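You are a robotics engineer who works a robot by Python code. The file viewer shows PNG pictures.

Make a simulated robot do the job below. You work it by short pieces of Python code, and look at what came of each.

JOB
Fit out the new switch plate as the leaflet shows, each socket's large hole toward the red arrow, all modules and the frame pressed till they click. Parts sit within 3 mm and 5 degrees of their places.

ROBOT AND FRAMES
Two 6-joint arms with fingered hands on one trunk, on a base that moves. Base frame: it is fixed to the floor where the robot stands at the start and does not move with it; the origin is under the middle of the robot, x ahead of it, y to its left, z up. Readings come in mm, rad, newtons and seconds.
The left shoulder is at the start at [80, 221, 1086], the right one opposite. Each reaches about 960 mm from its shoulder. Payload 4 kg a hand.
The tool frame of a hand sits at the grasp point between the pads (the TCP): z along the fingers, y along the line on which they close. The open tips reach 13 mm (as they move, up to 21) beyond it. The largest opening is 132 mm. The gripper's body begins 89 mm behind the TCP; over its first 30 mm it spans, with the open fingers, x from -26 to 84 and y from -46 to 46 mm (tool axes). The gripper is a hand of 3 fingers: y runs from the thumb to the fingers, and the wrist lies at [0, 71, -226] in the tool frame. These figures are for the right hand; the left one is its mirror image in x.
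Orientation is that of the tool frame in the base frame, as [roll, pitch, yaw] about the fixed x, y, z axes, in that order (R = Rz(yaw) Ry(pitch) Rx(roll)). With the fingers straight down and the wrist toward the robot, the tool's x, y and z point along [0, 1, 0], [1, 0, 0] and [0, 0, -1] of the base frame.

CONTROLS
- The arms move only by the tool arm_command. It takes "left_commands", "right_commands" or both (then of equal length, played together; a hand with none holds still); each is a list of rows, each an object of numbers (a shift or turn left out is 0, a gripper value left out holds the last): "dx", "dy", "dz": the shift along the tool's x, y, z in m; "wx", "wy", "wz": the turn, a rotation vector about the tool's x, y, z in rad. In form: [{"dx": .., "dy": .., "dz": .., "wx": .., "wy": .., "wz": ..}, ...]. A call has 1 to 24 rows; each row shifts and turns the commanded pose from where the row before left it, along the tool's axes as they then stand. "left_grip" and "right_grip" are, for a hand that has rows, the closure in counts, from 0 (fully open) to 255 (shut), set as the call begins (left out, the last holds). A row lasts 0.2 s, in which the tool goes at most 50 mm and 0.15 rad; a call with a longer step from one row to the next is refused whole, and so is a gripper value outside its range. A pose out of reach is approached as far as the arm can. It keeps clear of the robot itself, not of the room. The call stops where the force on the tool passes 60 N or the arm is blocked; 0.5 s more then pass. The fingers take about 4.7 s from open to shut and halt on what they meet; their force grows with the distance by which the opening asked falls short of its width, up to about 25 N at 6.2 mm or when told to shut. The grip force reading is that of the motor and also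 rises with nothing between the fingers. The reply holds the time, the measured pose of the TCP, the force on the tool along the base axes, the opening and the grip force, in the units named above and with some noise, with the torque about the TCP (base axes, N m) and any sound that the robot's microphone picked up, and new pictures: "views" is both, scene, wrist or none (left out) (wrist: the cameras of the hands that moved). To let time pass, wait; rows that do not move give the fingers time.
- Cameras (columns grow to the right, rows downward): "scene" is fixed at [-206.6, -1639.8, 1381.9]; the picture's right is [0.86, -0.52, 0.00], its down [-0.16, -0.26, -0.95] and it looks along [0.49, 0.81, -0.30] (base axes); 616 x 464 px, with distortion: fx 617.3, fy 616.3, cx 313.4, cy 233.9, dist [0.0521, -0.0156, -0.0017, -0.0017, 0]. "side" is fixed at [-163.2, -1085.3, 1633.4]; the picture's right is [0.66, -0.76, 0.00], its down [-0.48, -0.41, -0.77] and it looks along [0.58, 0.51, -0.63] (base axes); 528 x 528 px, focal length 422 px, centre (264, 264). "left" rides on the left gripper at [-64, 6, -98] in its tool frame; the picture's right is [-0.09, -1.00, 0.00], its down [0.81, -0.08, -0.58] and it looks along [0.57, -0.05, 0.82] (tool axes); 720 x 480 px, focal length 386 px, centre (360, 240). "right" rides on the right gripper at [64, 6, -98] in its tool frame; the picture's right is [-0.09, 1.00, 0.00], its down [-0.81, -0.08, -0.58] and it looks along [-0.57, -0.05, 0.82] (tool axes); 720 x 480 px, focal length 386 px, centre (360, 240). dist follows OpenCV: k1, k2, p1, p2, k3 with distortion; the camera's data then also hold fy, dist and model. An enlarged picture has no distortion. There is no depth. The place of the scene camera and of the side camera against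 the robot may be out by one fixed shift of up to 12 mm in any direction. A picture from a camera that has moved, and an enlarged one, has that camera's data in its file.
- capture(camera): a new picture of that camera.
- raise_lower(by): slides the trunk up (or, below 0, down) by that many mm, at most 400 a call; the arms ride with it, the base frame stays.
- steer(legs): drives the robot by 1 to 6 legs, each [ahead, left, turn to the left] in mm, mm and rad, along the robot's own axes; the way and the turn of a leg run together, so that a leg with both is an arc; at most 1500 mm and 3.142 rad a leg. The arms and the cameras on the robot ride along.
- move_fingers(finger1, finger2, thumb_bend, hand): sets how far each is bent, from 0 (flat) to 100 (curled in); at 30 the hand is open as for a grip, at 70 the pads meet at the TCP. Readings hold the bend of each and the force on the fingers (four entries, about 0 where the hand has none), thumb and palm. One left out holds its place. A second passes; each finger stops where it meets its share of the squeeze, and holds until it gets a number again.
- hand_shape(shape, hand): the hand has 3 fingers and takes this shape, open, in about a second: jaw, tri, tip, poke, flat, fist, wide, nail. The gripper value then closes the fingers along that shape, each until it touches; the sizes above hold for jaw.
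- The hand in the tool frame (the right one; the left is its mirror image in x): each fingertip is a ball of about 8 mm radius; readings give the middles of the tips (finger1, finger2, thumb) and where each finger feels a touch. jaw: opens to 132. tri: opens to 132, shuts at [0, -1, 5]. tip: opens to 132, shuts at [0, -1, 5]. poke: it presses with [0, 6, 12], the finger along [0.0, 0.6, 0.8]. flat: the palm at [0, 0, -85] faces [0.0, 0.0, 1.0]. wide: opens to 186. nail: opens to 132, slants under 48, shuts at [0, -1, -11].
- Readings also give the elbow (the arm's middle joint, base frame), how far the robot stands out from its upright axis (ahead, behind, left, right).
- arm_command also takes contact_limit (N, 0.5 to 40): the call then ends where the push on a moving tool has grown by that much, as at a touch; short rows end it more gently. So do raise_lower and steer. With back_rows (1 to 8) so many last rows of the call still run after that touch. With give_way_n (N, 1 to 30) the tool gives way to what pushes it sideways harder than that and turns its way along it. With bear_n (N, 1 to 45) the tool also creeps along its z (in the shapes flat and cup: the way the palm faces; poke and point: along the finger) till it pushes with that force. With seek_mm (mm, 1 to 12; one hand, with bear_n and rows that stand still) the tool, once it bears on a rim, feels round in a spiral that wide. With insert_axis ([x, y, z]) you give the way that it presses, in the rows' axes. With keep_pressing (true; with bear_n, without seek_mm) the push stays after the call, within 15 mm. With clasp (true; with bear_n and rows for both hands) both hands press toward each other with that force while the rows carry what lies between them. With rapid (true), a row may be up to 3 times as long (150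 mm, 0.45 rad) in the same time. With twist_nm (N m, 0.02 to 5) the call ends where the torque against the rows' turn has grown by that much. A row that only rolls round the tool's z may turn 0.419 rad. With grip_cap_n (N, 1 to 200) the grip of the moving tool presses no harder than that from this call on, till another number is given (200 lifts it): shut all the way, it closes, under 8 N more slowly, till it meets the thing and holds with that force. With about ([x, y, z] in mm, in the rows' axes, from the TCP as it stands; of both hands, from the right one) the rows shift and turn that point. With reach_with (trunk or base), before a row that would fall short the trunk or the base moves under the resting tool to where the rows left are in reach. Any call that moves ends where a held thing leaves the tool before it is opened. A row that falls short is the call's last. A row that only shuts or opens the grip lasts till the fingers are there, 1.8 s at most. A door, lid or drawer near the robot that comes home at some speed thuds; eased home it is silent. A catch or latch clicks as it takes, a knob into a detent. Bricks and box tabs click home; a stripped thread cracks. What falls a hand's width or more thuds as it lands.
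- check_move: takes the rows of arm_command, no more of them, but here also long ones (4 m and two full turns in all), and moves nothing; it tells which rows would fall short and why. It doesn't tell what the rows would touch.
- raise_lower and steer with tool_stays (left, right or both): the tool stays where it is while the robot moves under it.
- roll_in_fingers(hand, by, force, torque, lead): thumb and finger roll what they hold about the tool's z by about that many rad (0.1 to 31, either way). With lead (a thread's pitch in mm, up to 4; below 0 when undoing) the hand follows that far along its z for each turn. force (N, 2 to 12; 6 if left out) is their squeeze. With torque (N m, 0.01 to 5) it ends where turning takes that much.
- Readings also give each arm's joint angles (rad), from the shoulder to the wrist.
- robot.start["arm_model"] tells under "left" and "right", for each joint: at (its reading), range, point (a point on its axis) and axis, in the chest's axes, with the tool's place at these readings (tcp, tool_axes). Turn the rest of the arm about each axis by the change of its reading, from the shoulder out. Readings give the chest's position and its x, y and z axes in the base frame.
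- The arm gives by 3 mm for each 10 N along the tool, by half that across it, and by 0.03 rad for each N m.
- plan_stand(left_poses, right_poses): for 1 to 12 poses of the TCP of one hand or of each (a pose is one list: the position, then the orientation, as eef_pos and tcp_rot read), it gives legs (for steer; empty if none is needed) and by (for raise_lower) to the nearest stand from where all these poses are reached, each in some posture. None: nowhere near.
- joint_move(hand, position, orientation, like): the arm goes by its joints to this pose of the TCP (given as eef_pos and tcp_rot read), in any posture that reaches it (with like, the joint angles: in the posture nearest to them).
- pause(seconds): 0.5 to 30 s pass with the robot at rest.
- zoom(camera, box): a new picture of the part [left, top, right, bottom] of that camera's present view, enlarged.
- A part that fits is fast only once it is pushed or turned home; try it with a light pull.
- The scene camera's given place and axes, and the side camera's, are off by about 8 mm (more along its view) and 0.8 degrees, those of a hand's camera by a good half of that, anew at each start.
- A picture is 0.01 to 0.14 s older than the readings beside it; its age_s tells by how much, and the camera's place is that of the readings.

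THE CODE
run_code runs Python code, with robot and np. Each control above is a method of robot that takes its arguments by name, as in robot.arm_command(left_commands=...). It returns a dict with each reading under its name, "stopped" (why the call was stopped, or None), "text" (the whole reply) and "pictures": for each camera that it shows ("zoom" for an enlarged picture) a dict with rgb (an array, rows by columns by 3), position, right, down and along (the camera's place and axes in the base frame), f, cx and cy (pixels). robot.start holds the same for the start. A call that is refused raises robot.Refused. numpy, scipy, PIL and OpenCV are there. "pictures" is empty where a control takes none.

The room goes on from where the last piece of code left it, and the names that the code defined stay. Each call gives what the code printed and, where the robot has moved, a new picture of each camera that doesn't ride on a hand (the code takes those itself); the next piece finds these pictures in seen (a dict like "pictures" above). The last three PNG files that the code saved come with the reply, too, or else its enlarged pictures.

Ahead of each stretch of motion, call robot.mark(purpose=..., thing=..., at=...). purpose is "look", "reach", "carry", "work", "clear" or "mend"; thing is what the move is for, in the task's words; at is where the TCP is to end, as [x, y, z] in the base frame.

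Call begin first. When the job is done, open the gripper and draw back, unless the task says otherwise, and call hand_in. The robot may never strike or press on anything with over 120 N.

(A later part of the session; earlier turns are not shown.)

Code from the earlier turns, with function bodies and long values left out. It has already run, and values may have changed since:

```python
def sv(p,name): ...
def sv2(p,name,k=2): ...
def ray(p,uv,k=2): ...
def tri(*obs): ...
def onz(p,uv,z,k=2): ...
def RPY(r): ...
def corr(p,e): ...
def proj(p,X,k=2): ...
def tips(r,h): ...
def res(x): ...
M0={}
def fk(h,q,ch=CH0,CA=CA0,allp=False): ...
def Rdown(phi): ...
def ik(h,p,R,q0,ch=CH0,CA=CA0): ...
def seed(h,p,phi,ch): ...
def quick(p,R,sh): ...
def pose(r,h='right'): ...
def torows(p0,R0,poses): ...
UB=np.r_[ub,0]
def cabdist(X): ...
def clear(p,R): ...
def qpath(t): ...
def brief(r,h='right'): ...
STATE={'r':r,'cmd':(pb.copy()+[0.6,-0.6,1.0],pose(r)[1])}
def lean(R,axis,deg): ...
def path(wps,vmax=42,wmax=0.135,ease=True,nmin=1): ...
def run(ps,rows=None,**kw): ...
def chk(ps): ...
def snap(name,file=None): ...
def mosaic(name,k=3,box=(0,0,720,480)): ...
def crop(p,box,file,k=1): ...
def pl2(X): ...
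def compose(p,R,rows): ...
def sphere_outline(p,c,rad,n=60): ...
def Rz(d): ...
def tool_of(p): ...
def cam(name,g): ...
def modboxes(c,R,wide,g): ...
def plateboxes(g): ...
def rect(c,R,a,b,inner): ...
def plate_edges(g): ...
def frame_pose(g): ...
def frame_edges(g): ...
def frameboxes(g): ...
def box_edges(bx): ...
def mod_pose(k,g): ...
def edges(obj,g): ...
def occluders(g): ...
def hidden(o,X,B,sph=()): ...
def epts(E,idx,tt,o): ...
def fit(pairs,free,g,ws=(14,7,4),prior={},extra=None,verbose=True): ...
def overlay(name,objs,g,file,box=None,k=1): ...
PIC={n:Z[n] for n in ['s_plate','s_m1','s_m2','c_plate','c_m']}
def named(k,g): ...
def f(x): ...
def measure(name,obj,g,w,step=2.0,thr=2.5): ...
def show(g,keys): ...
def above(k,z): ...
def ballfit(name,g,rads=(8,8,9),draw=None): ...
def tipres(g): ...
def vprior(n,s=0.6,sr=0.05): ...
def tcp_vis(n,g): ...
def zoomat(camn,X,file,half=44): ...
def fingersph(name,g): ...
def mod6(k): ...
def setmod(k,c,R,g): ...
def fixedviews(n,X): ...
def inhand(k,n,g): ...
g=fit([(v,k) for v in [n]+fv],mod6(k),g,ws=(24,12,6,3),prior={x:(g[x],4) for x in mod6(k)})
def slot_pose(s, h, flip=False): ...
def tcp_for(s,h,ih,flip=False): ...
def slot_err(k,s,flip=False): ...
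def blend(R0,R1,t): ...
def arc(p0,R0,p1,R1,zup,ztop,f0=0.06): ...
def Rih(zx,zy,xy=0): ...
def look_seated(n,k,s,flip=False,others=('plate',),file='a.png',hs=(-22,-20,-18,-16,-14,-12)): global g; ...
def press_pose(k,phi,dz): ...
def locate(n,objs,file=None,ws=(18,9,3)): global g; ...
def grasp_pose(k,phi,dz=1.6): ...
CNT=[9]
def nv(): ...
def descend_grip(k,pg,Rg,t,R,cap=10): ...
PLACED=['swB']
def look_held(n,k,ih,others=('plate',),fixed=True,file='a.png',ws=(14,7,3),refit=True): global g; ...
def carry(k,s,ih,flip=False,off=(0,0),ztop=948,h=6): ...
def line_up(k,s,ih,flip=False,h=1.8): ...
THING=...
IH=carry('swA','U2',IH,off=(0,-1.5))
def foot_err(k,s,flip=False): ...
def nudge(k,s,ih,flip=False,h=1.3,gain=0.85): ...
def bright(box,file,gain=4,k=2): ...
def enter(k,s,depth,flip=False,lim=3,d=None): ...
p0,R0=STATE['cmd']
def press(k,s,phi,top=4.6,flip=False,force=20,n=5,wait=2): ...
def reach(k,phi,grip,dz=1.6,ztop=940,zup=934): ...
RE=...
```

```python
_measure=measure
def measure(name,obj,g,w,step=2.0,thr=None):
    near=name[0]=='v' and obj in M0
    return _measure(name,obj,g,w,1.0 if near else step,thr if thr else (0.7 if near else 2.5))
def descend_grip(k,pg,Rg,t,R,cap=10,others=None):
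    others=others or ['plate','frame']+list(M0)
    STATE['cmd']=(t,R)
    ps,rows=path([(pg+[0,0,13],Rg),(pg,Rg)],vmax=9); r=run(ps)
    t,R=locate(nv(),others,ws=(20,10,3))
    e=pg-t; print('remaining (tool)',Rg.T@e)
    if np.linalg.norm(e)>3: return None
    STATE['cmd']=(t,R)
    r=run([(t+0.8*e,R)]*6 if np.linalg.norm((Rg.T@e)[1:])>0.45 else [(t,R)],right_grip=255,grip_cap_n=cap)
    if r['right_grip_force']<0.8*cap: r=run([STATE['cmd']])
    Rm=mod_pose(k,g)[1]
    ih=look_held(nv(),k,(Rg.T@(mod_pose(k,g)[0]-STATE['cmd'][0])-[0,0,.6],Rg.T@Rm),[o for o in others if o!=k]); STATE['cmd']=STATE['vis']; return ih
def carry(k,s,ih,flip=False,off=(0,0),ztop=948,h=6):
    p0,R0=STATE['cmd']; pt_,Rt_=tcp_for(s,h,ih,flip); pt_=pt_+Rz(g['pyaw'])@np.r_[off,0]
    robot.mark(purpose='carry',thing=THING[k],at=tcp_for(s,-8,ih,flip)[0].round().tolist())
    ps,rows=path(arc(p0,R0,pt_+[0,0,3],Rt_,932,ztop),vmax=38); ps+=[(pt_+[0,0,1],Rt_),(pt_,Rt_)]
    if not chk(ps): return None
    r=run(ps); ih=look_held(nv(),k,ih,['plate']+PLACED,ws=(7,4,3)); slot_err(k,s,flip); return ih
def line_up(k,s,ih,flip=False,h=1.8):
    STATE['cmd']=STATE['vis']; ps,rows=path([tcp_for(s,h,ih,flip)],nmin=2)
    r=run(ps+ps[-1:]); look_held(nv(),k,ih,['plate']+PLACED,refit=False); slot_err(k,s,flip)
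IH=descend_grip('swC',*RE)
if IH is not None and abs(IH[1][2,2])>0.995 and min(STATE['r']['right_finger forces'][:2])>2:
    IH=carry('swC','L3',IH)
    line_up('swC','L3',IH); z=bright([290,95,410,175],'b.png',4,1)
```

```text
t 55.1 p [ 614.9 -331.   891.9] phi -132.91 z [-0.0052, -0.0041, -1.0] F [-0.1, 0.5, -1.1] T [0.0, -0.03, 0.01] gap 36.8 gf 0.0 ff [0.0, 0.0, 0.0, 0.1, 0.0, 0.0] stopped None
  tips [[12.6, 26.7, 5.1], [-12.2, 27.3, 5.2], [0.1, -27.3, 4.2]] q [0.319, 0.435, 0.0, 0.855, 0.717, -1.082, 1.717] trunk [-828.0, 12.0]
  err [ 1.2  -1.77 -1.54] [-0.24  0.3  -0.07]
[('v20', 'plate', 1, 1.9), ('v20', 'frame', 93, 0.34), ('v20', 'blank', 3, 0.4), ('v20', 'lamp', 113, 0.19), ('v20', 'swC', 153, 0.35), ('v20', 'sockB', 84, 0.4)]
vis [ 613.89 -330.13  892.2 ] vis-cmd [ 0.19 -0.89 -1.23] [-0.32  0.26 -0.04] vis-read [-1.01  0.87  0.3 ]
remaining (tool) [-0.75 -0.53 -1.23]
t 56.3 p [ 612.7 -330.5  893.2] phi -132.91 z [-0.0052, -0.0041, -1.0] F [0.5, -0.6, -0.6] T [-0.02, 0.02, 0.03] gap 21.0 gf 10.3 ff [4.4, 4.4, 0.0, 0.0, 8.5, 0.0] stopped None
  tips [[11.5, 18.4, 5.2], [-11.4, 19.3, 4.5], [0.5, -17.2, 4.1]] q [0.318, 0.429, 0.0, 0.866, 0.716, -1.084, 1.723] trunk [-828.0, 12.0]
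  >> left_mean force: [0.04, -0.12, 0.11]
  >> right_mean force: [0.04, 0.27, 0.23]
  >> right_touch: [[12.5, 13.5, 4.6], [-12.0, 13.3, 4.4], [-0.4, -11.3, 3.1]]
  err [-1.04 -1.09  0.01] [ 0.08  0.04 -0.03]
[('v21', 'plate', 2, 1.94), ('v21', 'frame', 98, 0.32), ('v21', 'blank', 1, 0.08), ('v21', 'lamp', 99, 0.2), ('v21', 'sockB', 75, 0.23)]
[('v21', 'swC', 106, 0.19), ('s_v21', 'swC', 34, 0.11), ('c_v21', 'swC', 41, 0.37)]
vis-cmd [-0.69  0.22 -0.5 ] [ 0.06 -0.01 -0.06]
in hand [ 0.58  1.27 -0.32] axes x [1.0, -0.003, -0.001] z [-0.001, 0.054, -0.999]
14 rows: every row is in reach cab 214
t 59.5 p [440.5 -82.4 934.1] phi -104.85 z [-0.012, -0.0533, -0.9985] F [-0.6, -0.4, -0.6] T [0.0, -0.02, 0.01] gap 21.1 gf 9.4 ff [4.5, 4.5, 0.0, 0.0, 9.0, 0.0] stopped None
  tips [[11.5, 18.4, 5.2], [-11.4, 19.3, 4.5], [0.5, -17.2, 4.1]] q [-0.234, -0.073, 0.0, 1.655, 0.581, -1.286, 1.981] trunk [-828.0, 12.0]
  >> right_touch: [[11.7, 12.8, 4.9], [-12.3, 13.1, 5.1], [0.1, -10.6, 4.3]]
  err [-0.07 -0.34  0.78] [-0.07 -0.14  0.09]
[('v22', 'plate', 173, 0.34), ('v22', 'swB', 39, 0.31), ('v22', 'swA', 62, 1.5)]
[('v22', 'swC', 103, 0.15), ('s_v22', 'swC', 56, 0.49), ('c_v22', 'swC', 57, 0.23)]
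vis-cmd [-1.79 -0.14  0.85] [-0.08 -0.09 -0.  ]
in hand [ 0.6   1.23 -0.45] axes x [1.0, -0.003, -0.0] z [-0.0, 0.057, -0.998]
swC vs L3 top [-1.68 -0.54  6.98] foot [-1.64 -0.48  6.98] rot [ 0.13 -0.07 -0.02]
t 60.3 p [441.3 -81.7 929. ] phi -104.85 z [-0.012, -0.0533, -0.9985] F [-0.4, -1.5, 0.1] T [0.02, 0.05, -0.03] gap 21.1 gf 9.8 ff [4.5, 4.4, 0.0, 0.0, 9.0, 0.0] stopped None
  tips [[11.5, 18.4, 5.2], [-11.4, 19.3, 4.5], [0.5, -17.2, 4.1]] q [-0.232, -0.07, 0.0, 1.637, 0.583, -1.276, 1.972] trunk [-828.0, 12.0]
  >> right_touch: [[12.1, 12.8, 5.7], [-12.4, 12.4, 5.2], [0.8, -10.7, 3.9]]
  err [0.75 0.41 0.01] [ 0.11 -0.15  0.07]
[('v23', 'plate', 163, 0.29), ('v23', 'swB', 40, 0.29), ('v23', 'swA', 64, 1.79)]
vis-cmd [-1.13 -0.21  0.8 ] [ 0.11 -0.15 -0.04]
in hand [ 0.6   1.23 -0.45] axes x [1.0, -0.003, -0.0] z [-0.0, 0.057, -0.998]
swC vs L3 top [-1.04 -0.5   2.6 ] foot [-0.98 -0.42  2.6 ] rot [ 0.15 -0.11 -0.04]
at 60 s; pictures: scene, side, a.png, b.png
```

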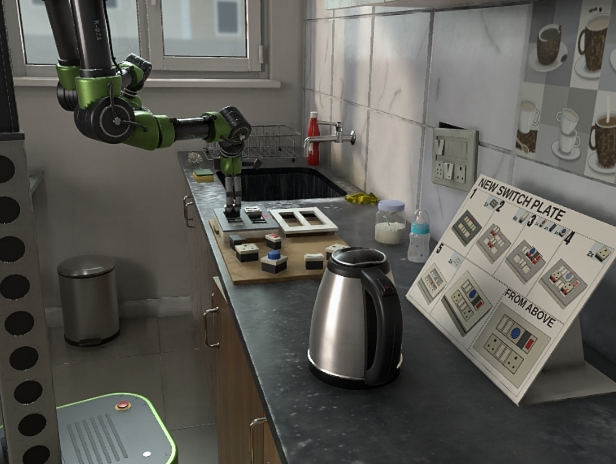

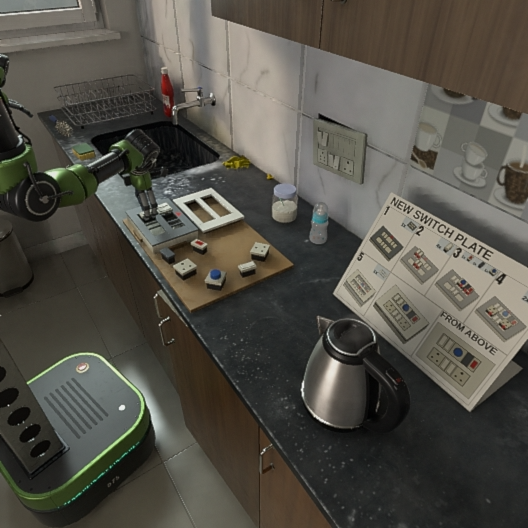

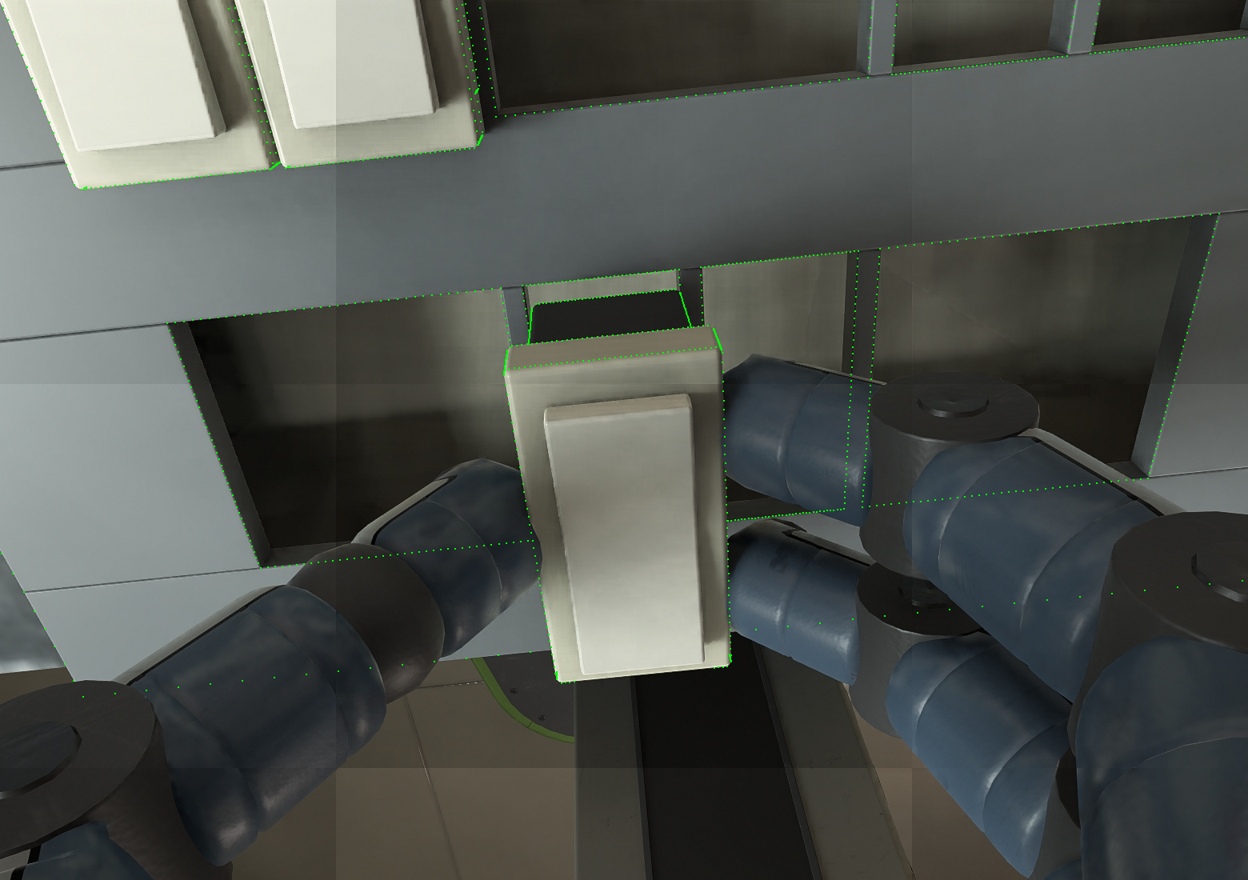

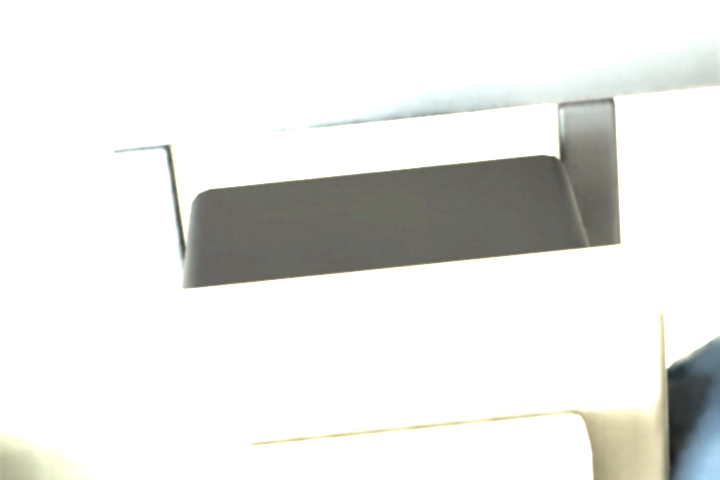

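```python
def put_in(k,s,ih,depth,d=None,flip=False,lim=3):
    r=enter(k,s,depth,flip,lim,d); look_held(nv(),k,ih,['plate']+PLACED,refit=False); slot_err(k,s,flip); return foot_err(k,s,flip)
def let_go(k,s,grip,flip=False):
    r=run([STATE['cmd']],right_grip=grip)
    look_seated(nv(),k,s,flip,others=['plate']+PLACED,hs=(-20.4,-17,-14,-11))
    return g[k+'z']-g['pz']-g['ch']
e=put_in('swC','L3',IH,11,d=(1.0,0.35))
if e[2]<-8 and STATE['r']['stopped'] is None:
    gap=let_go('swC','L3',195)
    if gap<2.2 and press('swC','L3',g['pyaw']-90):
        RE=reach('swD',g['swDw']-90,182,dz=2.6)
```

```text
t 62.3 p [441.6 -82.3 915.9] phi -104.85 z [-0.0101, -0.0538, -0.9985] F [-0.2, 0.4, -1.1] T [-0.03, -0.02, 0.01] gap 21.2 gf 9.9 ff [4.7, 4.5, 0.0, 0.0, 9.4, 0.1] stopped None
  tips [[11.5, 18.4, 5.2], [-11.4, 19.3, 4.5], [0.5, -17.2, 4.1]] q [-0.232, -0.063, 0.0, 1.59, 0.592, -1.244, 1.948] trunk [-828.0, 12.0]
  >> right_touch: [[11.7, 13.1, 4.5], [-12.0, 13.4, 5.7], [-0.1, -11.4, 3.6]]
  err [-0.   -0.28  0.51] [ 0.08 -0.26  0.07]
[('v24', 'plate', 184, 0.35), ('v24', 'swB', 25, 0.46), ('v24', 'swA', 62, 0.7)]
vis-cmd [-0.72 -0.22  1.04] [ 0.03 -0.24 -0.03]
in hand [ 0.6   1.23 -0.45] axes x [1.0, -0.003, -0.0] z [-0.0, 0.057, -0.998]
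swC vs L3 top [  0.35  -0.05 -10.76] foot [  0.47   0.   -10.76] rot [ 0.1  -0.23 -0.03]
t 63.4 p [440.9 -81.8 916.4] phi -104.85 z [-0.012, -0.0533, -0.9985] F [0.3, 0.2, 0.1] T [0.03, 0.01, -0.01] gap 30.6 gf 0.0 ff [0.0, 0.0, 0.0, 0.0, 0.0, 0.1] stopped None
  tips [[12.5, 22.3, 4.9], [-11.5, 22.7, 5.5], [0.6, -23.9, 4.1]] q [-0.234, -0.063, 0.0, 1.588, 0.592, -1.243, 1.95] trunk [-828.0, 12.0]
  >> left_mean force: [0.05, 0.05, 0.05]
  >> right_mean force: [0.0, 0.16, 0.06]
  err [-0.7   0.22  1.01] [ 0.11 -0.15  0.07]
[('v25', 'plate', 194, 0.4), ('v25', 'swB', 25, 0.25), ('v25', 'swA', 60, 0.73)]
[(183, np.float64(1.7)), (132, np.float64(5.3)), (124, np.float64(6.2)), (104, np.float64(9.2))]
swC vs L3 top [ -0.1    0.08 -20.22] foot [  0.03   0.25 -20.22] rot [ 0.33 -0.26  0.06]
gap under cap 1.71 vis-cmd [-1.07  0.22  0.42]
t 65.0 p [441.4 -83.2 929.1] phi -104.32 z [-0.0033, -0.0008, -1.0] F [-0.8, 0.2, -0.3] T [-0.05, 0.0, 0.03] gap 0.2 gf 0.7 ff [0.0, 0.0, 0.0, 0.0, 0.0, 0.0] stopped None
  tips [[13.0, 8.1, 4.9], [-12.4, 7.9, 5.1], [-0.2, -5.9, 3.8]] q [-0.195, -0.079, 0.0, 1.635, 0.649, -1.278, 1.915] trunk [-828.0, 12.0]
  >> left_mean force: [0.24, -0.13, 0.12]
  >> right_mean force: [-0.1, 0.2, 0.19]
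  err [ 0.54 -0.36  0.32] [-0.05  0.19  0.43]
t 66.1 p [442.2 -82.7 922.8] phi -104.32 z [-0.0008, 0.0008, -1.0] F [-3.2, -1.5, 13.4] T [-0.06, 0.08, 0.01] gap 0.2 gf 10.4 ff [0.2, 0.0, 0.0, 0.0, 0.0, 0.0] stopped None
  tips [[12.1, 5.0, 3.4], [-12.0, 5.1, 4.1], [0.1, -1.8, 2.5]] q [-0.197, -0.072, 0.0, 1.607, 0.654, -1.258, 1.901] trunk [-828.0, 12.0]
  >> left_mean force: [0.0, -0.2, 0.04]
  >> right_mean force: [-1.42, -0.85, 7.57]
  >> heard: snap
  err [ 1.34  0.14 -5.98] [0.05 0.05 0.43]
[('v26', 'plate', 185, 0.28), ('v26', 'swB', 25, 0.29), ('v26', 'swA', 67, 0.83)]
[(159, np.float64(0.5)), (159, np.float64(0.6))]
swC vs L3 top [  0.09  -0.03 -21.4 ] foot [  0.13  -0.   -21.4 ] rot [ 0.05 -0.07  0.33]
gap under cap 0.54 vis-cmd [ 0.3  -0.13 -5.57]
15 rows: every row is in reach cab 241
t 69.6 p [ 491.9 -458.8  919. ] phi -112.80 z [-0.0006, 0.0063, -1.0] F [0.0, 0.4, -0.2] T [0.0, -0.01, 0.0] gap 37.9 gf 0.0 ff [0.1, 0.1, 0.0, 0.0, 0.1, 0.0] stopped None
  tips [[11.7, 27.6, 5.2], [-12.2, 27.4, 4.9], [-0.1, -27.5, 4.2]] q [0.67, 0.325, 0.0, 1.103, 0.674, -1.635, 1.272] trunk [-828.0, 12.0]
  err [ 3.86 -1.66 -1.44] [0.36 0.03 0.2 ]
[('v27', 'plate', 3, 2.22), ('v27', 'lamp', 14, 1.48), ('v27', 'sockA', 253, 0.19), ('v27', 'dim', 222, 0.26), ('v27', 'sockB', 118, 0.15), ('v27', 'swD', 151, 0.32)]
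vis [ 492.24 -458.96  919.69] vis-cmd [ 4.2  -1.81 -0.74] [0.32 0.05 0.16] vis-read [ 0.34 -0.16  0.69]
at 70 s; pictures: scene, side, a.png
```

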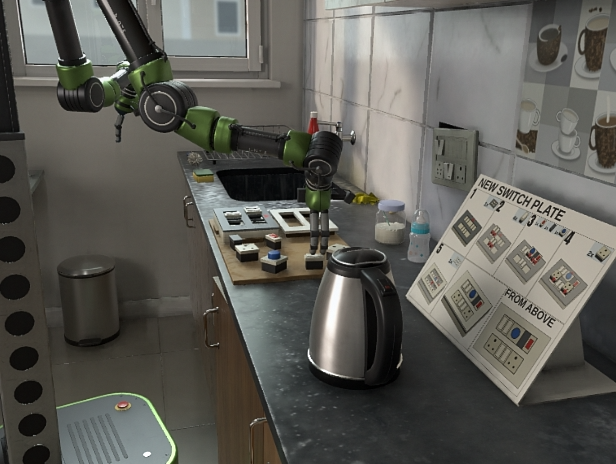

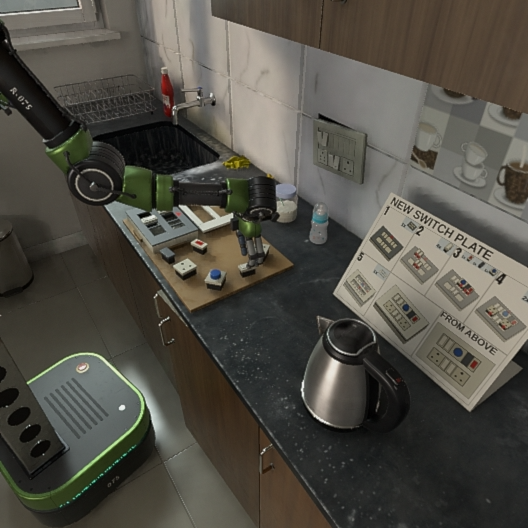

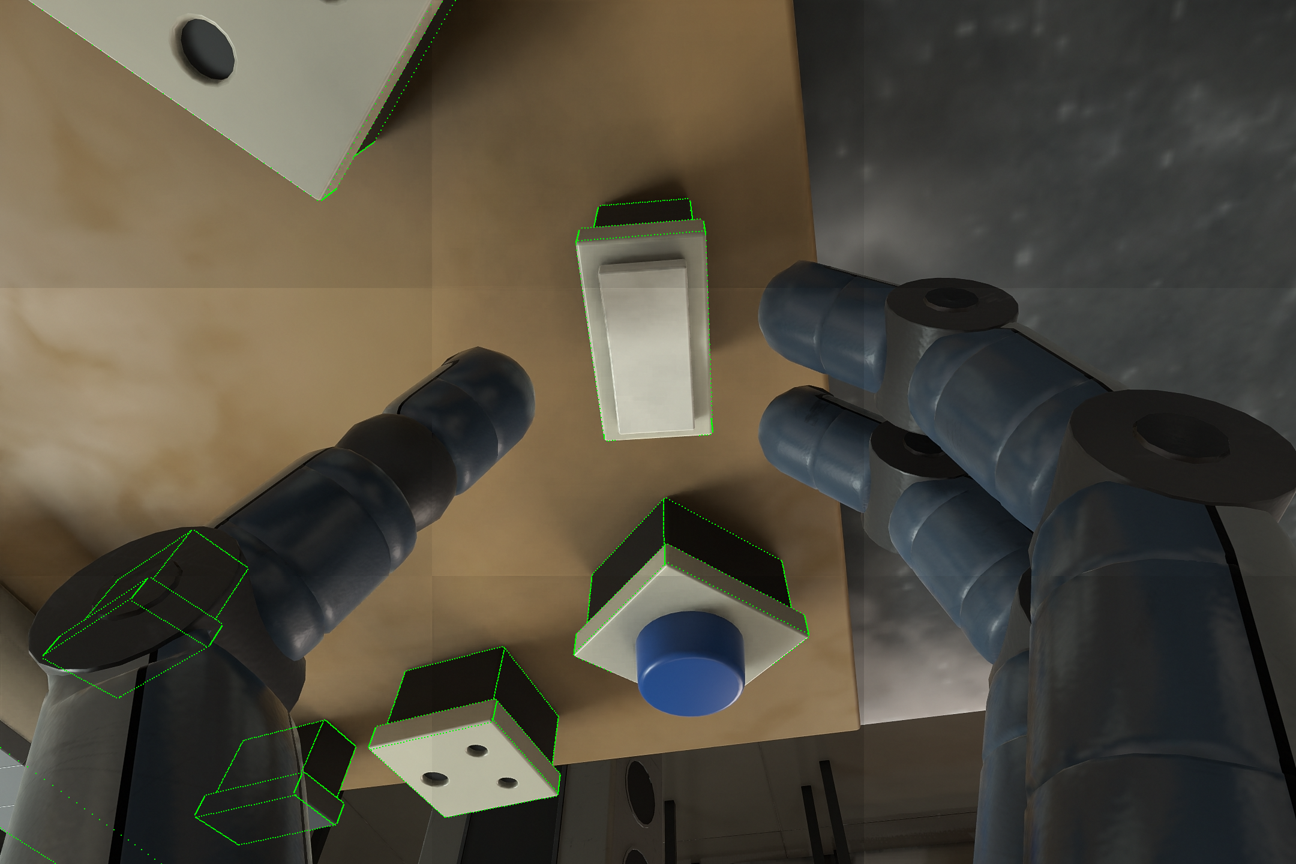

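```python
pg,Rg,t,R=RE; pg=pg-0.8*Rg[:,1]
IH=descend_grip('swD',pg,Rg,t,R)
if IH is not None and abs(IH[1][2,2])>0.998 and min(STATE['r']['right_finger forces'][:2])>2:
    IH=carry('swD','L4',IH,off=(1,-1))
    line_up('swD','L4',IH); z=bright([290,95,410,175],'b.png',3,1)
```

```text
t 70.8 p [ 488.1 -456.1  894.5] phi -112.75 z [0.0047, 0.0008, -1.0] F [0.0, -0.5, 0.1] T [0.01, -0.03, 0.0] gap 37.9 gf 0.1 ff [0.0, 0.0, 0.0, 0.0, 0.0, 0.0] stopped None
  tips [[11.7, 27.6, 5.2], [-12.2, 27.4, 4.9], [-0.1, -27.5, 4.2]] q [0.674, 0.328, 0.0, 1.021, 0.672, -1.569, 1.215] trunk [-828.0, 12.0]
  err [-0.25  0.31  0.06] [ 0.05 -0.27  0.26]
[('v28', 'lamp', 31, 0.35), ('v28', 'sockA', 171, 0.25), ('v28', 'dim', 223, 0.19), ('v28', 'sockB', 99, 0.19), ('v28', 'swD', 153, 0.33)]
vis [ 487.7  -457.02  893.9 ] vis-cmd [-0.65 -0.61 -0.54] [ 0.01 -0.31  0.2 ] vis-read [-0.4  -0.92 -0.6 ]
remaining (tool) [ 0.36 -0.82 -0.54]
t 73.2 p [ 487.8 -455.8  894.6] phi -112.75 z [0.0047, 0.0008, -1.0] F [0.3, -0.6, 0.2] T [-0.03, 0.03, -0.01] gap 22.1 gf 10.3 ff [4.2, 4.4, 0.1, 0.1, 8.6, 0.0] stopped None
  tips [[12.4, 18.8, 4.9], [-11.4, 19.1, 5.3], [-0.4, -17.3, 3.1]] q [0.674, 0.326, 0.0, 1.023, 0.672, -1.569, 1.215] trunk [-828.0, 12.0]
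  >> left_mean force: [-0.15, 0.14, -0.02]
  >> right_mean force: [-0.05, -0.13, -0.19]
  >> right_touch: [[12.0, 12.7, 4.8], [-11.4, 12.7, 3.5], [0.0, -11.2, 3.1]]
  err [-0.42  0.73  0.27] [0.03 0.04 0.06]
[('v29', 'lamp', 71, 0.34), ('v29', 'sockA', 158, 0.36), ('v29', 'dim', 223, 0.15), ('v29', 'sockB', 99, 0.24)]
[('v29', 'swD', 104, 0.16), ('s_v29', 'swD', 55, 0.18), ('c_v29', 'swD', 60, 0.25)]
vis-cmd [-0.82 -0.2  -0.42] [-0.01  0.04  0.01]
in hand [0.78 1.02 1.28] axes x [1.0, 0.001, 0.013] z [0.013, 0.043, -0.999]
16 rows: every row is in reach cab 235
t 76.8 p [ 435.9 -105.3  934.8] phi -104.88 z [-0.0002, -0.0554, -0.9985] F [0.9, -0.9, -0.3] T [0.02, 0.01, -0.02] gap 21.0 gf 9.9 ff [4.1, 4.0, 0.1, 0.0, 8.2, 0.0] stopped None
  tips [[11.9, 17.9, 5.1], [-12.3, 18.1, 4.6], [0.1, -18.3, 3.9]] q [-0.173, -0.105, 0.0, 1.688, 0.595, -1.314, 1.923] trunk [-828.0, 12.0]
  >> right_touch: [[12.0, 12.6, 5.0], [-11.8, 12.2, 5.1], [-0.4, -12.3, 4.2]]
  err [ 1.13  1.85 -0.14] [-0.61  0.1  -0.19]
[('v30', 'plate', 158, 0.3), ('v30', 'swB', 24, 0.28), ('v30', 'swA', 79, 0.49), ('v30', 'swC', 62, 0.56)]
[('v30', 'swD', 98, 0.88), ('s_v30', 'swD', 58, 0.27), ('c_v30', 'swD', 62, 0.67)]
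vis-cmd [-0.35  2.13  0.7 ] [-0.49  0.1  -0.21]
in hand [0.86 0.64 1.31] axes x [1.0, 0.009, 0.001] z [0.0, 0.042, -0.999]
swD vs L4 top [0.19 1.33 6.67] foot [0.59 1.04 6.67] rot [-0.56 -0.76 -0.64]
t 77.6 p [ 436.5 -107.6  930.2] phi -104.20 z [-0.0129, -0.0386, -0.9992] F [0.2, -1.1, 0.1] T [0.0, 0.0, -0.01] gap 21.0 gf 10.1 ff [4.1, 3.9, 0.1, 0.0, 8.1, 0.0] stopped None
  tips [[11.9, 17.9, 5.1], [-12.3, 18.1, 4.6], [0.1, -18.3, 3.9]] q [-0.159, -0.096, 0.0, 1.663, 0.618, -1.323, 1.895] trunk [-828.0, 12.0]
  >> right_touch: [[12.3, 12.6, 5.3], [-10.8, 11.8, 5.2], [0.0, -12.4, 3.8]]
  err [ 2.6  -1.31 -0.59] [0.11 0.17 0.01]
[('v31', 'plate', 138, 0.24), ('v31', 'swB', 24, 0.3), ('v31', 'swA', 76, 1.19), ('v31', 'swC', 52, 0.29)]
vis-cmd [ 0.26 -0.22 -0.69] [0.06 0.11 0.  ]
in hand [0.86 0.64 1.31] axes x [1.0, 0.009, 0.001] z [0.0, 0.042, -0.999]
swD vs L4 top [ 0.31 -0.15  1.11] foot [ 0.25 -0.13  1.11] rot [0.03 0.12 0.  ]
at 78 s; pictures: scene, side, a.png, b.png
```

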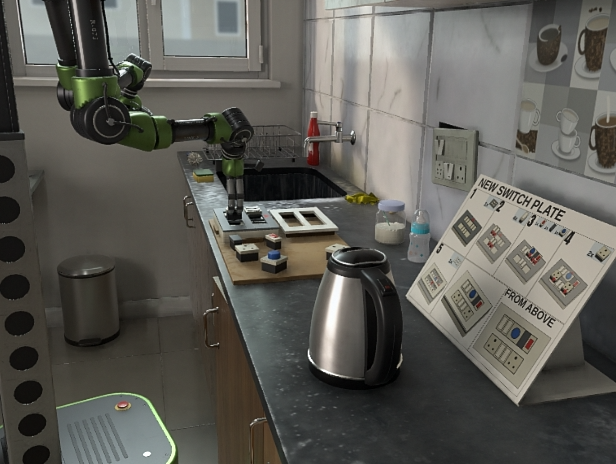

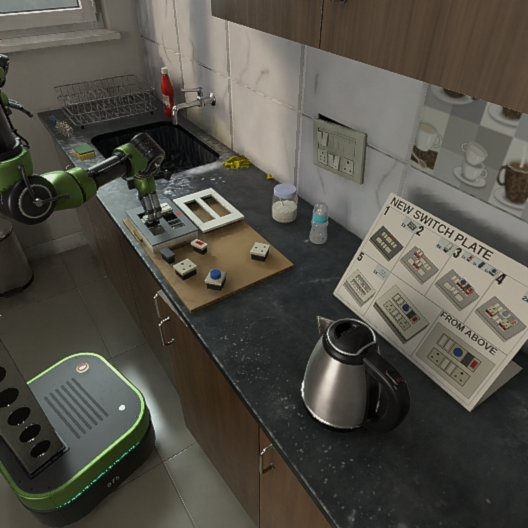

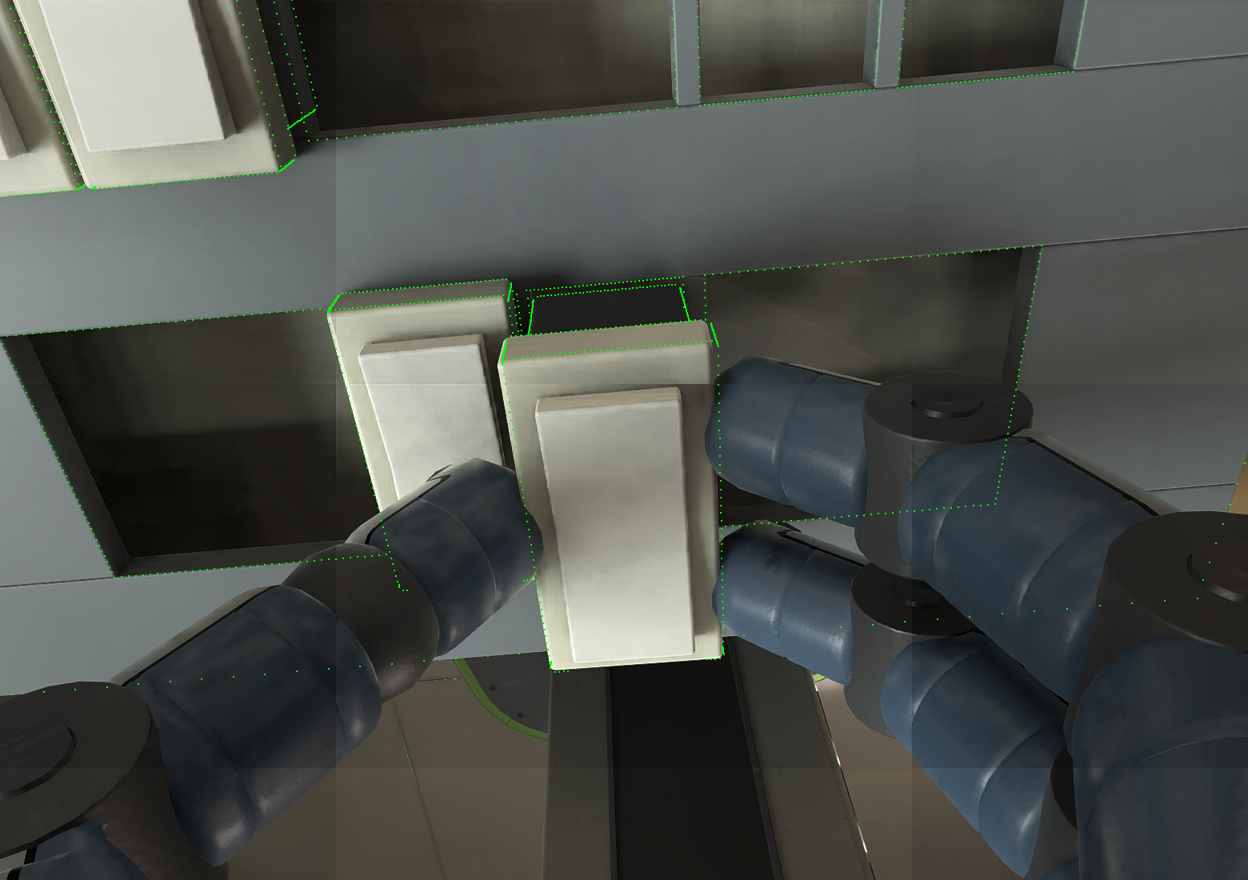

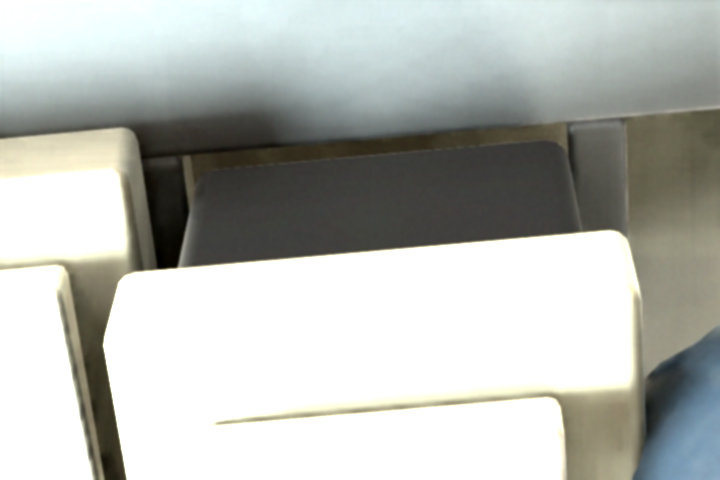

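```python
e=put_in('swD','L4',IH,3.6,d=(0.0,0.0),lim=2.5)
if e[2]<-2:
    gap=let_go('swD','L4',195)
    if gap<2.2: print(press('swD','L4',g['pyaw']-90))
z=zoomat('side',STATE['cmd'][0]-[0,0,15],'b.png')
```

```text
t 78.7 p [ 436.1 -105.6  925.4] phi -104.20 z [-0.0129, -0.0386, -0.9992] F [-1.1, 0.0, 1.0] T [0.01, 0.01, 0.03] gap 21.0 gf 10.0 ff [4.3, 4.0, 0.0, 0.0, 9.1, 0.0] stopped None
  tips [[11.9, 17.9, 5.1], [-12.3, 18.1, 4.6], [0.1, -18.3, 3.9]] q [-0.161, -0.094, 0.0, 1.646, 0.62, -1.312, 1.89] trunk [-828.0, 12.0]
  >> right_touch: [[11.6, 11.8, 5.0], [-11.3, 12.2, 5.0], [-0.2, -12.5, 5.7]]
  err [ 2.2   0.69 -0.67] [0.11 0.17 0.01]
[('v32', 'plate', 137, 0.18), ('v32', 'swB', 24, 0.32), ('v32', 'swA', 64, 0.84), ('v32', 'swC', 47, 0.38)]
vis-cmd [ 0.66  0.36 -0.41] [ 0.05  0.09 -0.  ]
in hand [0.86 0.64 1.31] axes x [1.0, 0.009, 0.001] z [0.0, 0.042, -0.999]
swD vs L4 top [ 0.55  0.52 -3.32] foot [ 0.5   0.53 -3.32] rot [ 0.02  0.1  -0.  ]
t 79.8 p [ 436.5 -105.7  925.3] phi -104.21 z [-0.0109, -0.0391, -0.9992] F [-0.9, -0.4, 0.8] T [0.01, 0.02, 0.01] gap 30.1 gf 0.1 ff [0.0, 0.1, 0.1, 0.0, 0.8, 0.0] stopped None
  tips [[12.0, 22.9, 5.5], [-13.0, 23.0, 6.7], [0.3, -23.2, 3.8]] q [-0.159, -0.093, 0.0, 1.646, 0.62, -1.312, 1.888] trunk [-828.0, 12.0]
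  >> left_mean force: [-0.04, -0.01, 0.01]
  >> right_mean force: [-0.51, -0.41, 1.01]
  >> right_touch: [-, -, [1.4, -24.6, 14.6]]
  err [ 2.6   0.59 -0.77] [0.08 0.06 0.01]
[('v33', 'plate', 152, 0.22), ('v33', 'swB', 24, 0.14), ('v33', 'swA', 67, 0.71), ('v33', 'swC', 50, 0.6)]
[(205, np.float64(1.8)), (205, np.float64(1.9)), (140, np.float64(9.6)), (137, np.float64(10.4))]
swD vs L4 top [  0.18  -0.05 -20.1 ] foot [  0.32   0.09 -20.1 ] rot [ 0.28 -0.28 -0.16]
gap under cap 1.84 vis-cmd [ 1.17  0.27 -0.48]
t 81.3 p [ 436.5 -106.7  928.2] phi -104.84 z [-0.0015, 0.0021, -1.0] F [-0.2, 0.4, 1.2] T [0.0, -0.01, 0.02] gap 0.2 gf 10.7 ff [0.0, 0.1, 0.0, 0.0, 0.1, 0.0] stopped None
  tips [[11.4, 5.1, 4.7], [-11.6, 5.5, 4.9], [0.0, -6.6, 4.0]] q [-0.133, -0.105, 0.0, 1.656, 0.665, -1.307, 1.864] trunk [-828.0, 12.0]
  >> left_mean force: [0.08, 0.26, -0.12]
  >> right_mean force: [0.27, 0.16, 0.29]
  err [ 1.66  0.09 -0.71] [ 0.12  0.09 -0.08]
t 82.2 p [ 437.4 -106.4  923.9] phi -104.78 z [0.0034, 0.0049, -1.0] F [-1.4, -2.2, 19.4] T [0.02, 0.08, 0.02] gap 0.2 gf 10.1 ff [0.0, 9.7, 0.1, 0.1, 13.0, 0.1] stopped None
  tips [[11.9, 3.0, 3.7], [-11.8, 4.4, 4.3], [0.2, -3.9, 2.4]] q [-0.131, -0.098, 0.0, 1.632, 0.67, -1.293, 1.848] trunk [-828.0, 12.0]
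  >> left_mean force: [-0.06, 0.11, 0.37]
  >> right_mean force: [-1.13, -0.79, 10.14]
  >> right_touch: [-, [-11.2, 2.0, 11.3], [0.1, -2.3, 9.3]]
  >> heard: snap
  err [ 2.56  0.39 -5.01] [ 0.28 -0.19 -0.02]
[('v34', 'plate', 146, 0.21), ('v34', 'swB', 24, 0.29), ('v34', 'swA', 66, 0.89), ('v34', 'swC', 46, 0.52)]
[(150, np.float64(0.7)), (150, np.float64(0.7))]
swD vs L4 top [  0.15  -0.16 -21.22] foot [  0.14  -0.12 -21.22] rot [ 0.06  0.02 -0.23]
gap under cap 0.72 vis-cmd [ 0.6   0.28 -5.14]
True
at 82 s; pictures: scene, side, a.png, b.png
```

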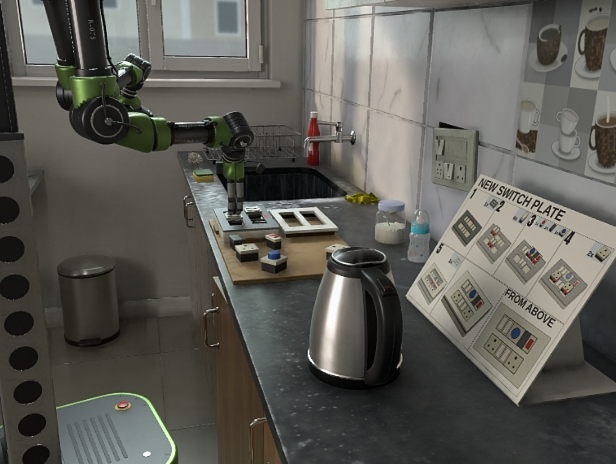

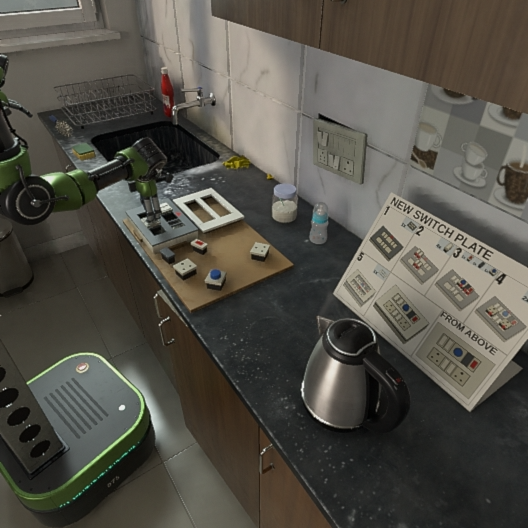

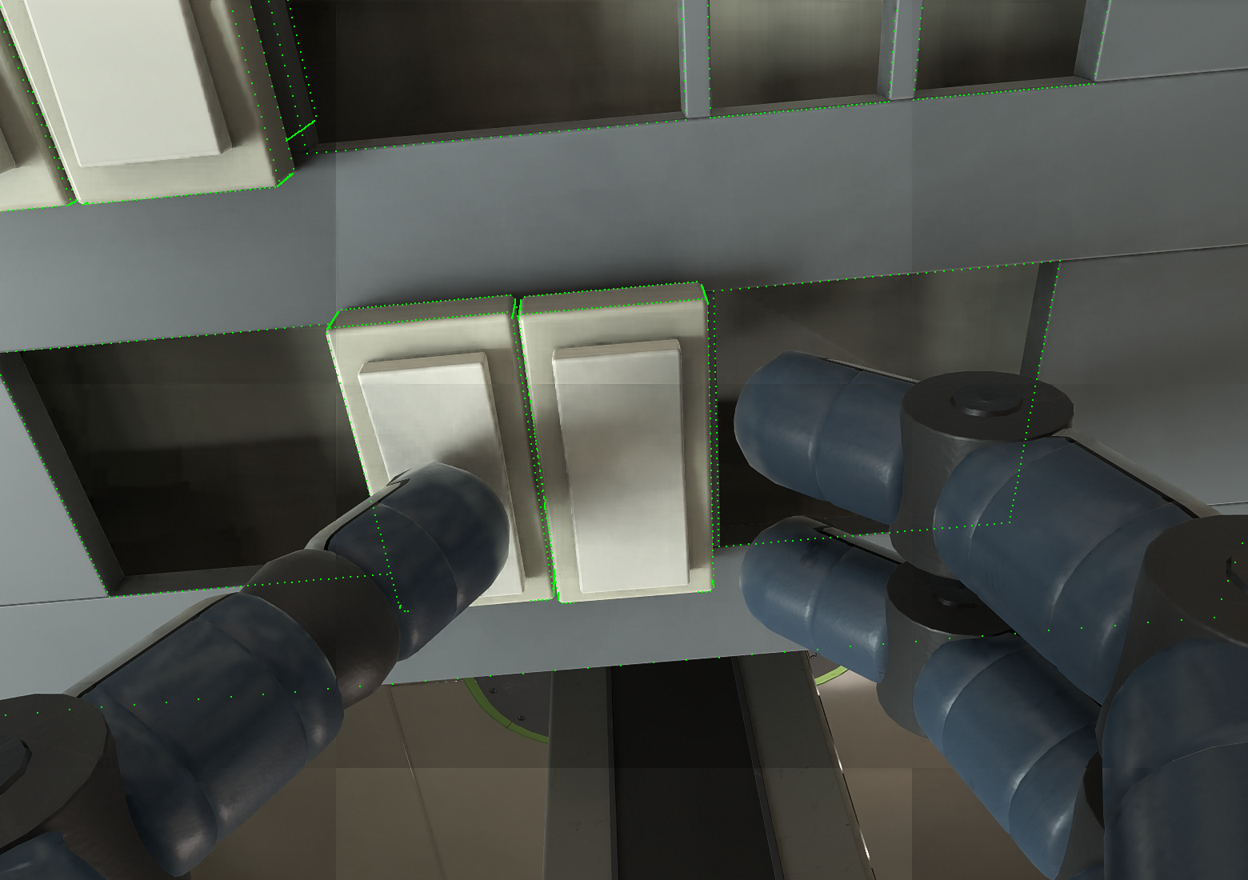

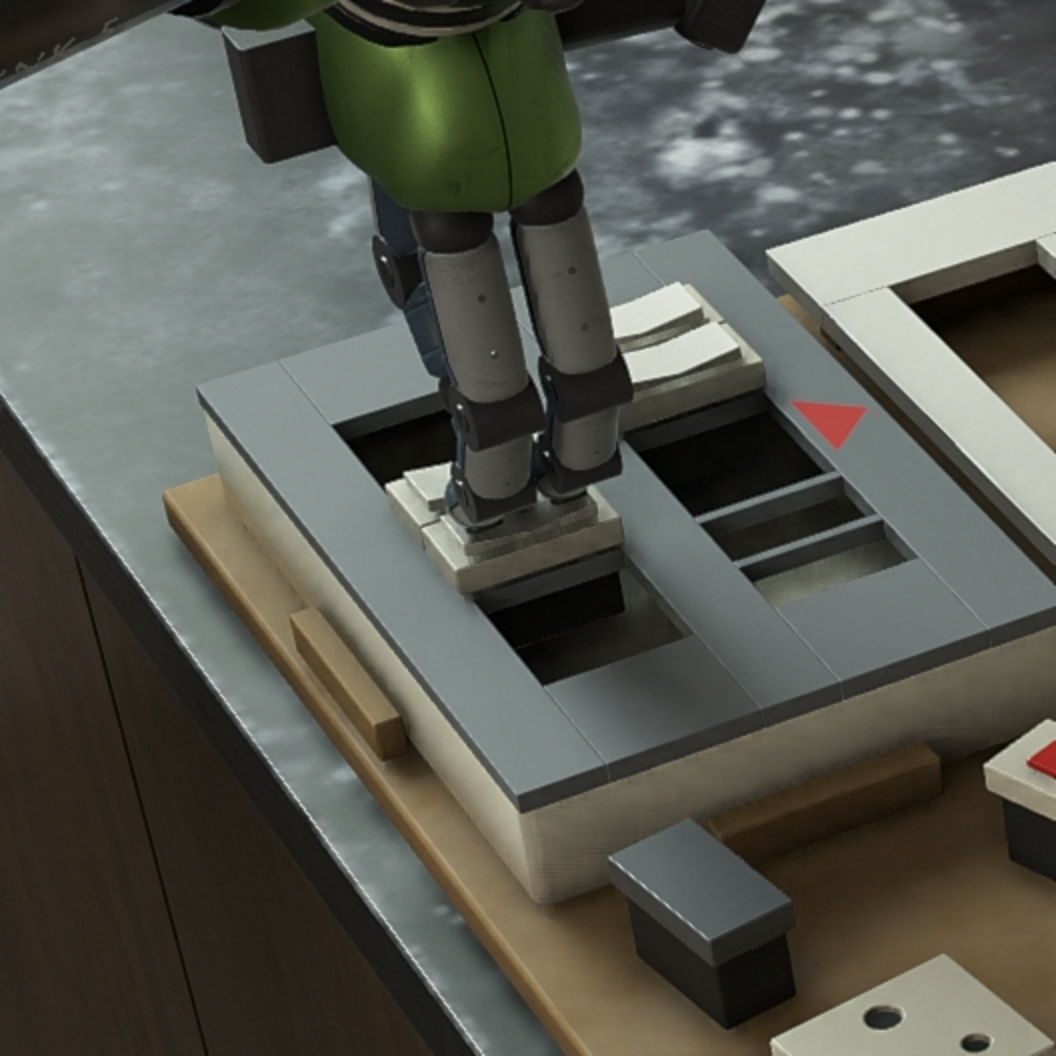

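```python
g['lampw']-=180
def grasp_pose(k,phi,dz=1.6):
    R=Rdown(phi); return np.array([g[k+'x'],g[k+'y'],g['mz']+dz])-0.9*R[:,1],R
RE=reach('lamp',g['lampw']-90,182,dz=1.8)
IH=descend_grip('lamp',*RE)
if IH is not None and abs(IH[1][2,2])>0.996 and min(STATE['r']['right_finger forces'][:2])>2:
    IH=carry('lamp','U6',IH,off=(1,0),ztop=942)
    line_up('lamp','U6',IH); z=bright([290,95,410,175],'b.png',2,1)
```

```text
14 rows: every row is in reach cab 301
t 85.3 p [ 472.7 -280.3  917.2] phi -173.31 z [-0.0063, 0.0053, -1.0] F [-0.9, -0.1, 0.3] T [0.01, 0.01, 0.03] gap 37.1 gf 0.0 ff [0.0, 0.0, 0.0, 0.1, 0.1, 0.0] stopped None
  tips [[11.7, 26.5, 4.5], [-12.1, 25.9, 5.5], [-0.1, -27.9, 4.3]] q [0.213, -0.131, 0.0, 1.651, 0.279, -0.873, 2.705] trunk [-828.0, 12.0]
  err [ 1.48 -0.04 -2.44] [0.3  0.36 0.08]
[('v35', 'plate', 311, 0.65), ('v35', 'lamp', 168, 0.39), ('v35', 'sockA', 105, 0.42), ('v35', 'swA', 112, 0.59), ('v35', 'swC', 21, 3.14), ('v35', 'swD', 126, 0.87)]
vis [ 471.37 -280.36  916.55] vis-cmd [ 0.15 -0.09 -3.09] [0.16 0.46 0.23] vis-read [-1.33 -0.06 -0.65]
t 86.4 p [ 473.4 -281.2  894.3] phi -173.31 z [0.0039, 0.0065, -1.0] F [0.3, 0.7, -0.4] T [0.04, 0.03, -0.02] gap 37.1 gf 0.2 ff [0.0, 0.1, 0.0, 0.0, 0.0, 0.0] stopped None
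  tips [[11.7, 26.5, 4.5], [-12.1, 25.9, 5.5], [-0.1, -27.9, 4.3]] q [0.213, -0.122, 0.0, 1.576, 0.304, -0.799, 2.676] trunk [-828.0, 12.0]
  err [ 2.18 -0.94  0.66] [ 0.37 -0.22  0.08]
[('v36', 'plate', 243, 0.41), ('v36', 'frame', 13, 0.33), ('v36', 'lamp', 171, 0.41), ('v36', 'sockA', 88, 0.29), ('v36', 'swA', 38, 3.23), ('v36', 'swD', 34, 1.43)]
vis [ 472.14 -279.8   894.6 ] vis-cmd [0.92 0.46 0.97] [ 0.25 -0.24  0.17] vis-read [-1.26  1.4   0.3 ]
remaining (tool) [0.35 0.96 0.97]
t 88.0 p [ 471.  -280.8  893. ] phi -173.25 z [0.007, 0.0059, -1.0] F [0.1, -0.4, 0.5] T [0.0, -0.02, 0.01] gap 22.1 gf 10.0 ff [4.0, 4.6, 0.0, 0.1, 8.6, 0.0] stopped None
  tips [[11.9, 21.2, 5.0], [-11.8, 18.3, 5.3], [-0.4, -16.4, 3.1]] q [0.216, -0.126, 0.0, 1.576, 0.305, -0.798, 2.67] trunk [-828.0, 12.0]
  >> left_mean force: [-0.03, -0.04, 0.12]
  >> right_mean force: [-0.01, 0.04, 0.13]
  >> right_touch: [[11.9, 13.6, 6.0], [-11.5, 12.9, 4.7], [0.2, -10.1, 2.8]]
  err [-0.4  -0.63 -0.83] [ 0.09 -0.16 -0.04]
[('v37', 'plate', 231, 0.42), ('v37', 'frame', 34, 3.17), ('v37', 'sockA', 91, 0.37), ('v37', 'swA', 37, 0.5), ('v37', 'swD', 33, 1.43)]
[('v37', 'lamp', 121, 0.29), ('s_v37', 'lamp', 57, 0.66), ('c_v37', 'lamp', 66, 0.8)]
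vis-cmd [-0.88 -0.3  -0.14] [ 0.14 -0.16 -0.05]
in hand [-0.4   1.6   1.52] axes x [1.0, 0.011, -0.007] z [-0.007, 0.053, -0.999]
15 rows: every row is in reach cab 262
t 91.2 p [ 487.3 -169.6  934.9] phi -104.47 z [-0.0212, -0.054, -0.9983] F [-0.1, -0.7, -0.6] T [-0.01, -0.03, 0.01] gap 22.1 gf 10.3 ff [4.5, 4.5, 0.0, 0.1, 8.8, 0.1] stopped None
  tips [[12.3, 18.8, 5.0], [-11.8, 18.3, 5.3], [-0.4, -16.4, 3.1]] q [0.014, 0.031, 0.0, 1.541, 0.628, -1.436, 1.766] trunk [-828.0, 12.0]
  >> right_touch: [[11.2, 13.4, 4.7], [-10.8, 13.1, 5.1], [0.3, -11.1, 3.2]]
  err [ 3.39 -0.37 -0.24] [-0.25  0.04 -0.37]
[('v38', 'plate', 170, 0.15), ('v38', 'swB', 15, 0.52), ('v38', 'swA', 125, 0.48), ('v38', 'swC', 5, 0.55), ('v38', 'swD', 87, 0.44)]
[('v38', 'lamp', 117, 0.54), ('s_v38', 'lamp', 61, 0.24), ('c_v38', 'lamp', 62, 0.52)]
vis-cmd [ 1.42 -0.63 -0.64] [-0.27  0.05 -0.33]
in hand [-0.35  1.41  1.27] axes x [1.0, 0.009, -0.014] z [-0.015, 0.047, -0.999]
lamp vs U6 top [ 2.57 -0.04  5.6 ] foot [ 2.81 -0.37  5.61] rot [-0.64 -0.45 -0.16]
t 91.9 p [ 483.9 -169.8  930.3] phi -104.28 z [-0.0275, -0.0431, -0.9987] F [0.3, 1.1, -0.1] T [0.02, 0.02, 0.02] gap 22.1 gf 9.9 ff [4.5, 4.4, 0.0, 0.0, 8.9, 0.0] stopped None
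  tips [[12.3, 18.8, 5.0], [-11.8, 18.3, 5.3], [-0.4, -16.4, 3.1]] q [0.017, 0.028, 0.0, 1.532, 0.641, -1.431, 1.758] trunk [-828.0, 12.0]
  >> right_touch: [[12.7, 13.5, 3.9], [-10.6, 12.8, 5.5], [-0.2, -11.1, 3.1]]
  err [ 1.04 -0.62 -0.41] [-0.09  0.09 -0.04]
[('v39', 'plate', 191, 0.18), ('v39', 'swB', 12, 1.24), ('v39', 'swA', 125, 0.51), ('v39', 'swC', 5, 0.68), ('v39', 'swD', 77, 0.36)]
vis-cmd [-0.49  0.46 -0.37] [-0.11 -0.08 -0.1 ]
in hand [-0.35  1.41  1.27] axes x [1.0, 0.009, -0.014] z [-0.015, 0.047, -0.999]
lamp vs U6 top [-0.59  0.32  1.43] foot [-0.54  0.27  1.43] rot [-0.08 -0.1  -0.1 ]
at 92 s; pictures: scene, side, a.png, b.png
```

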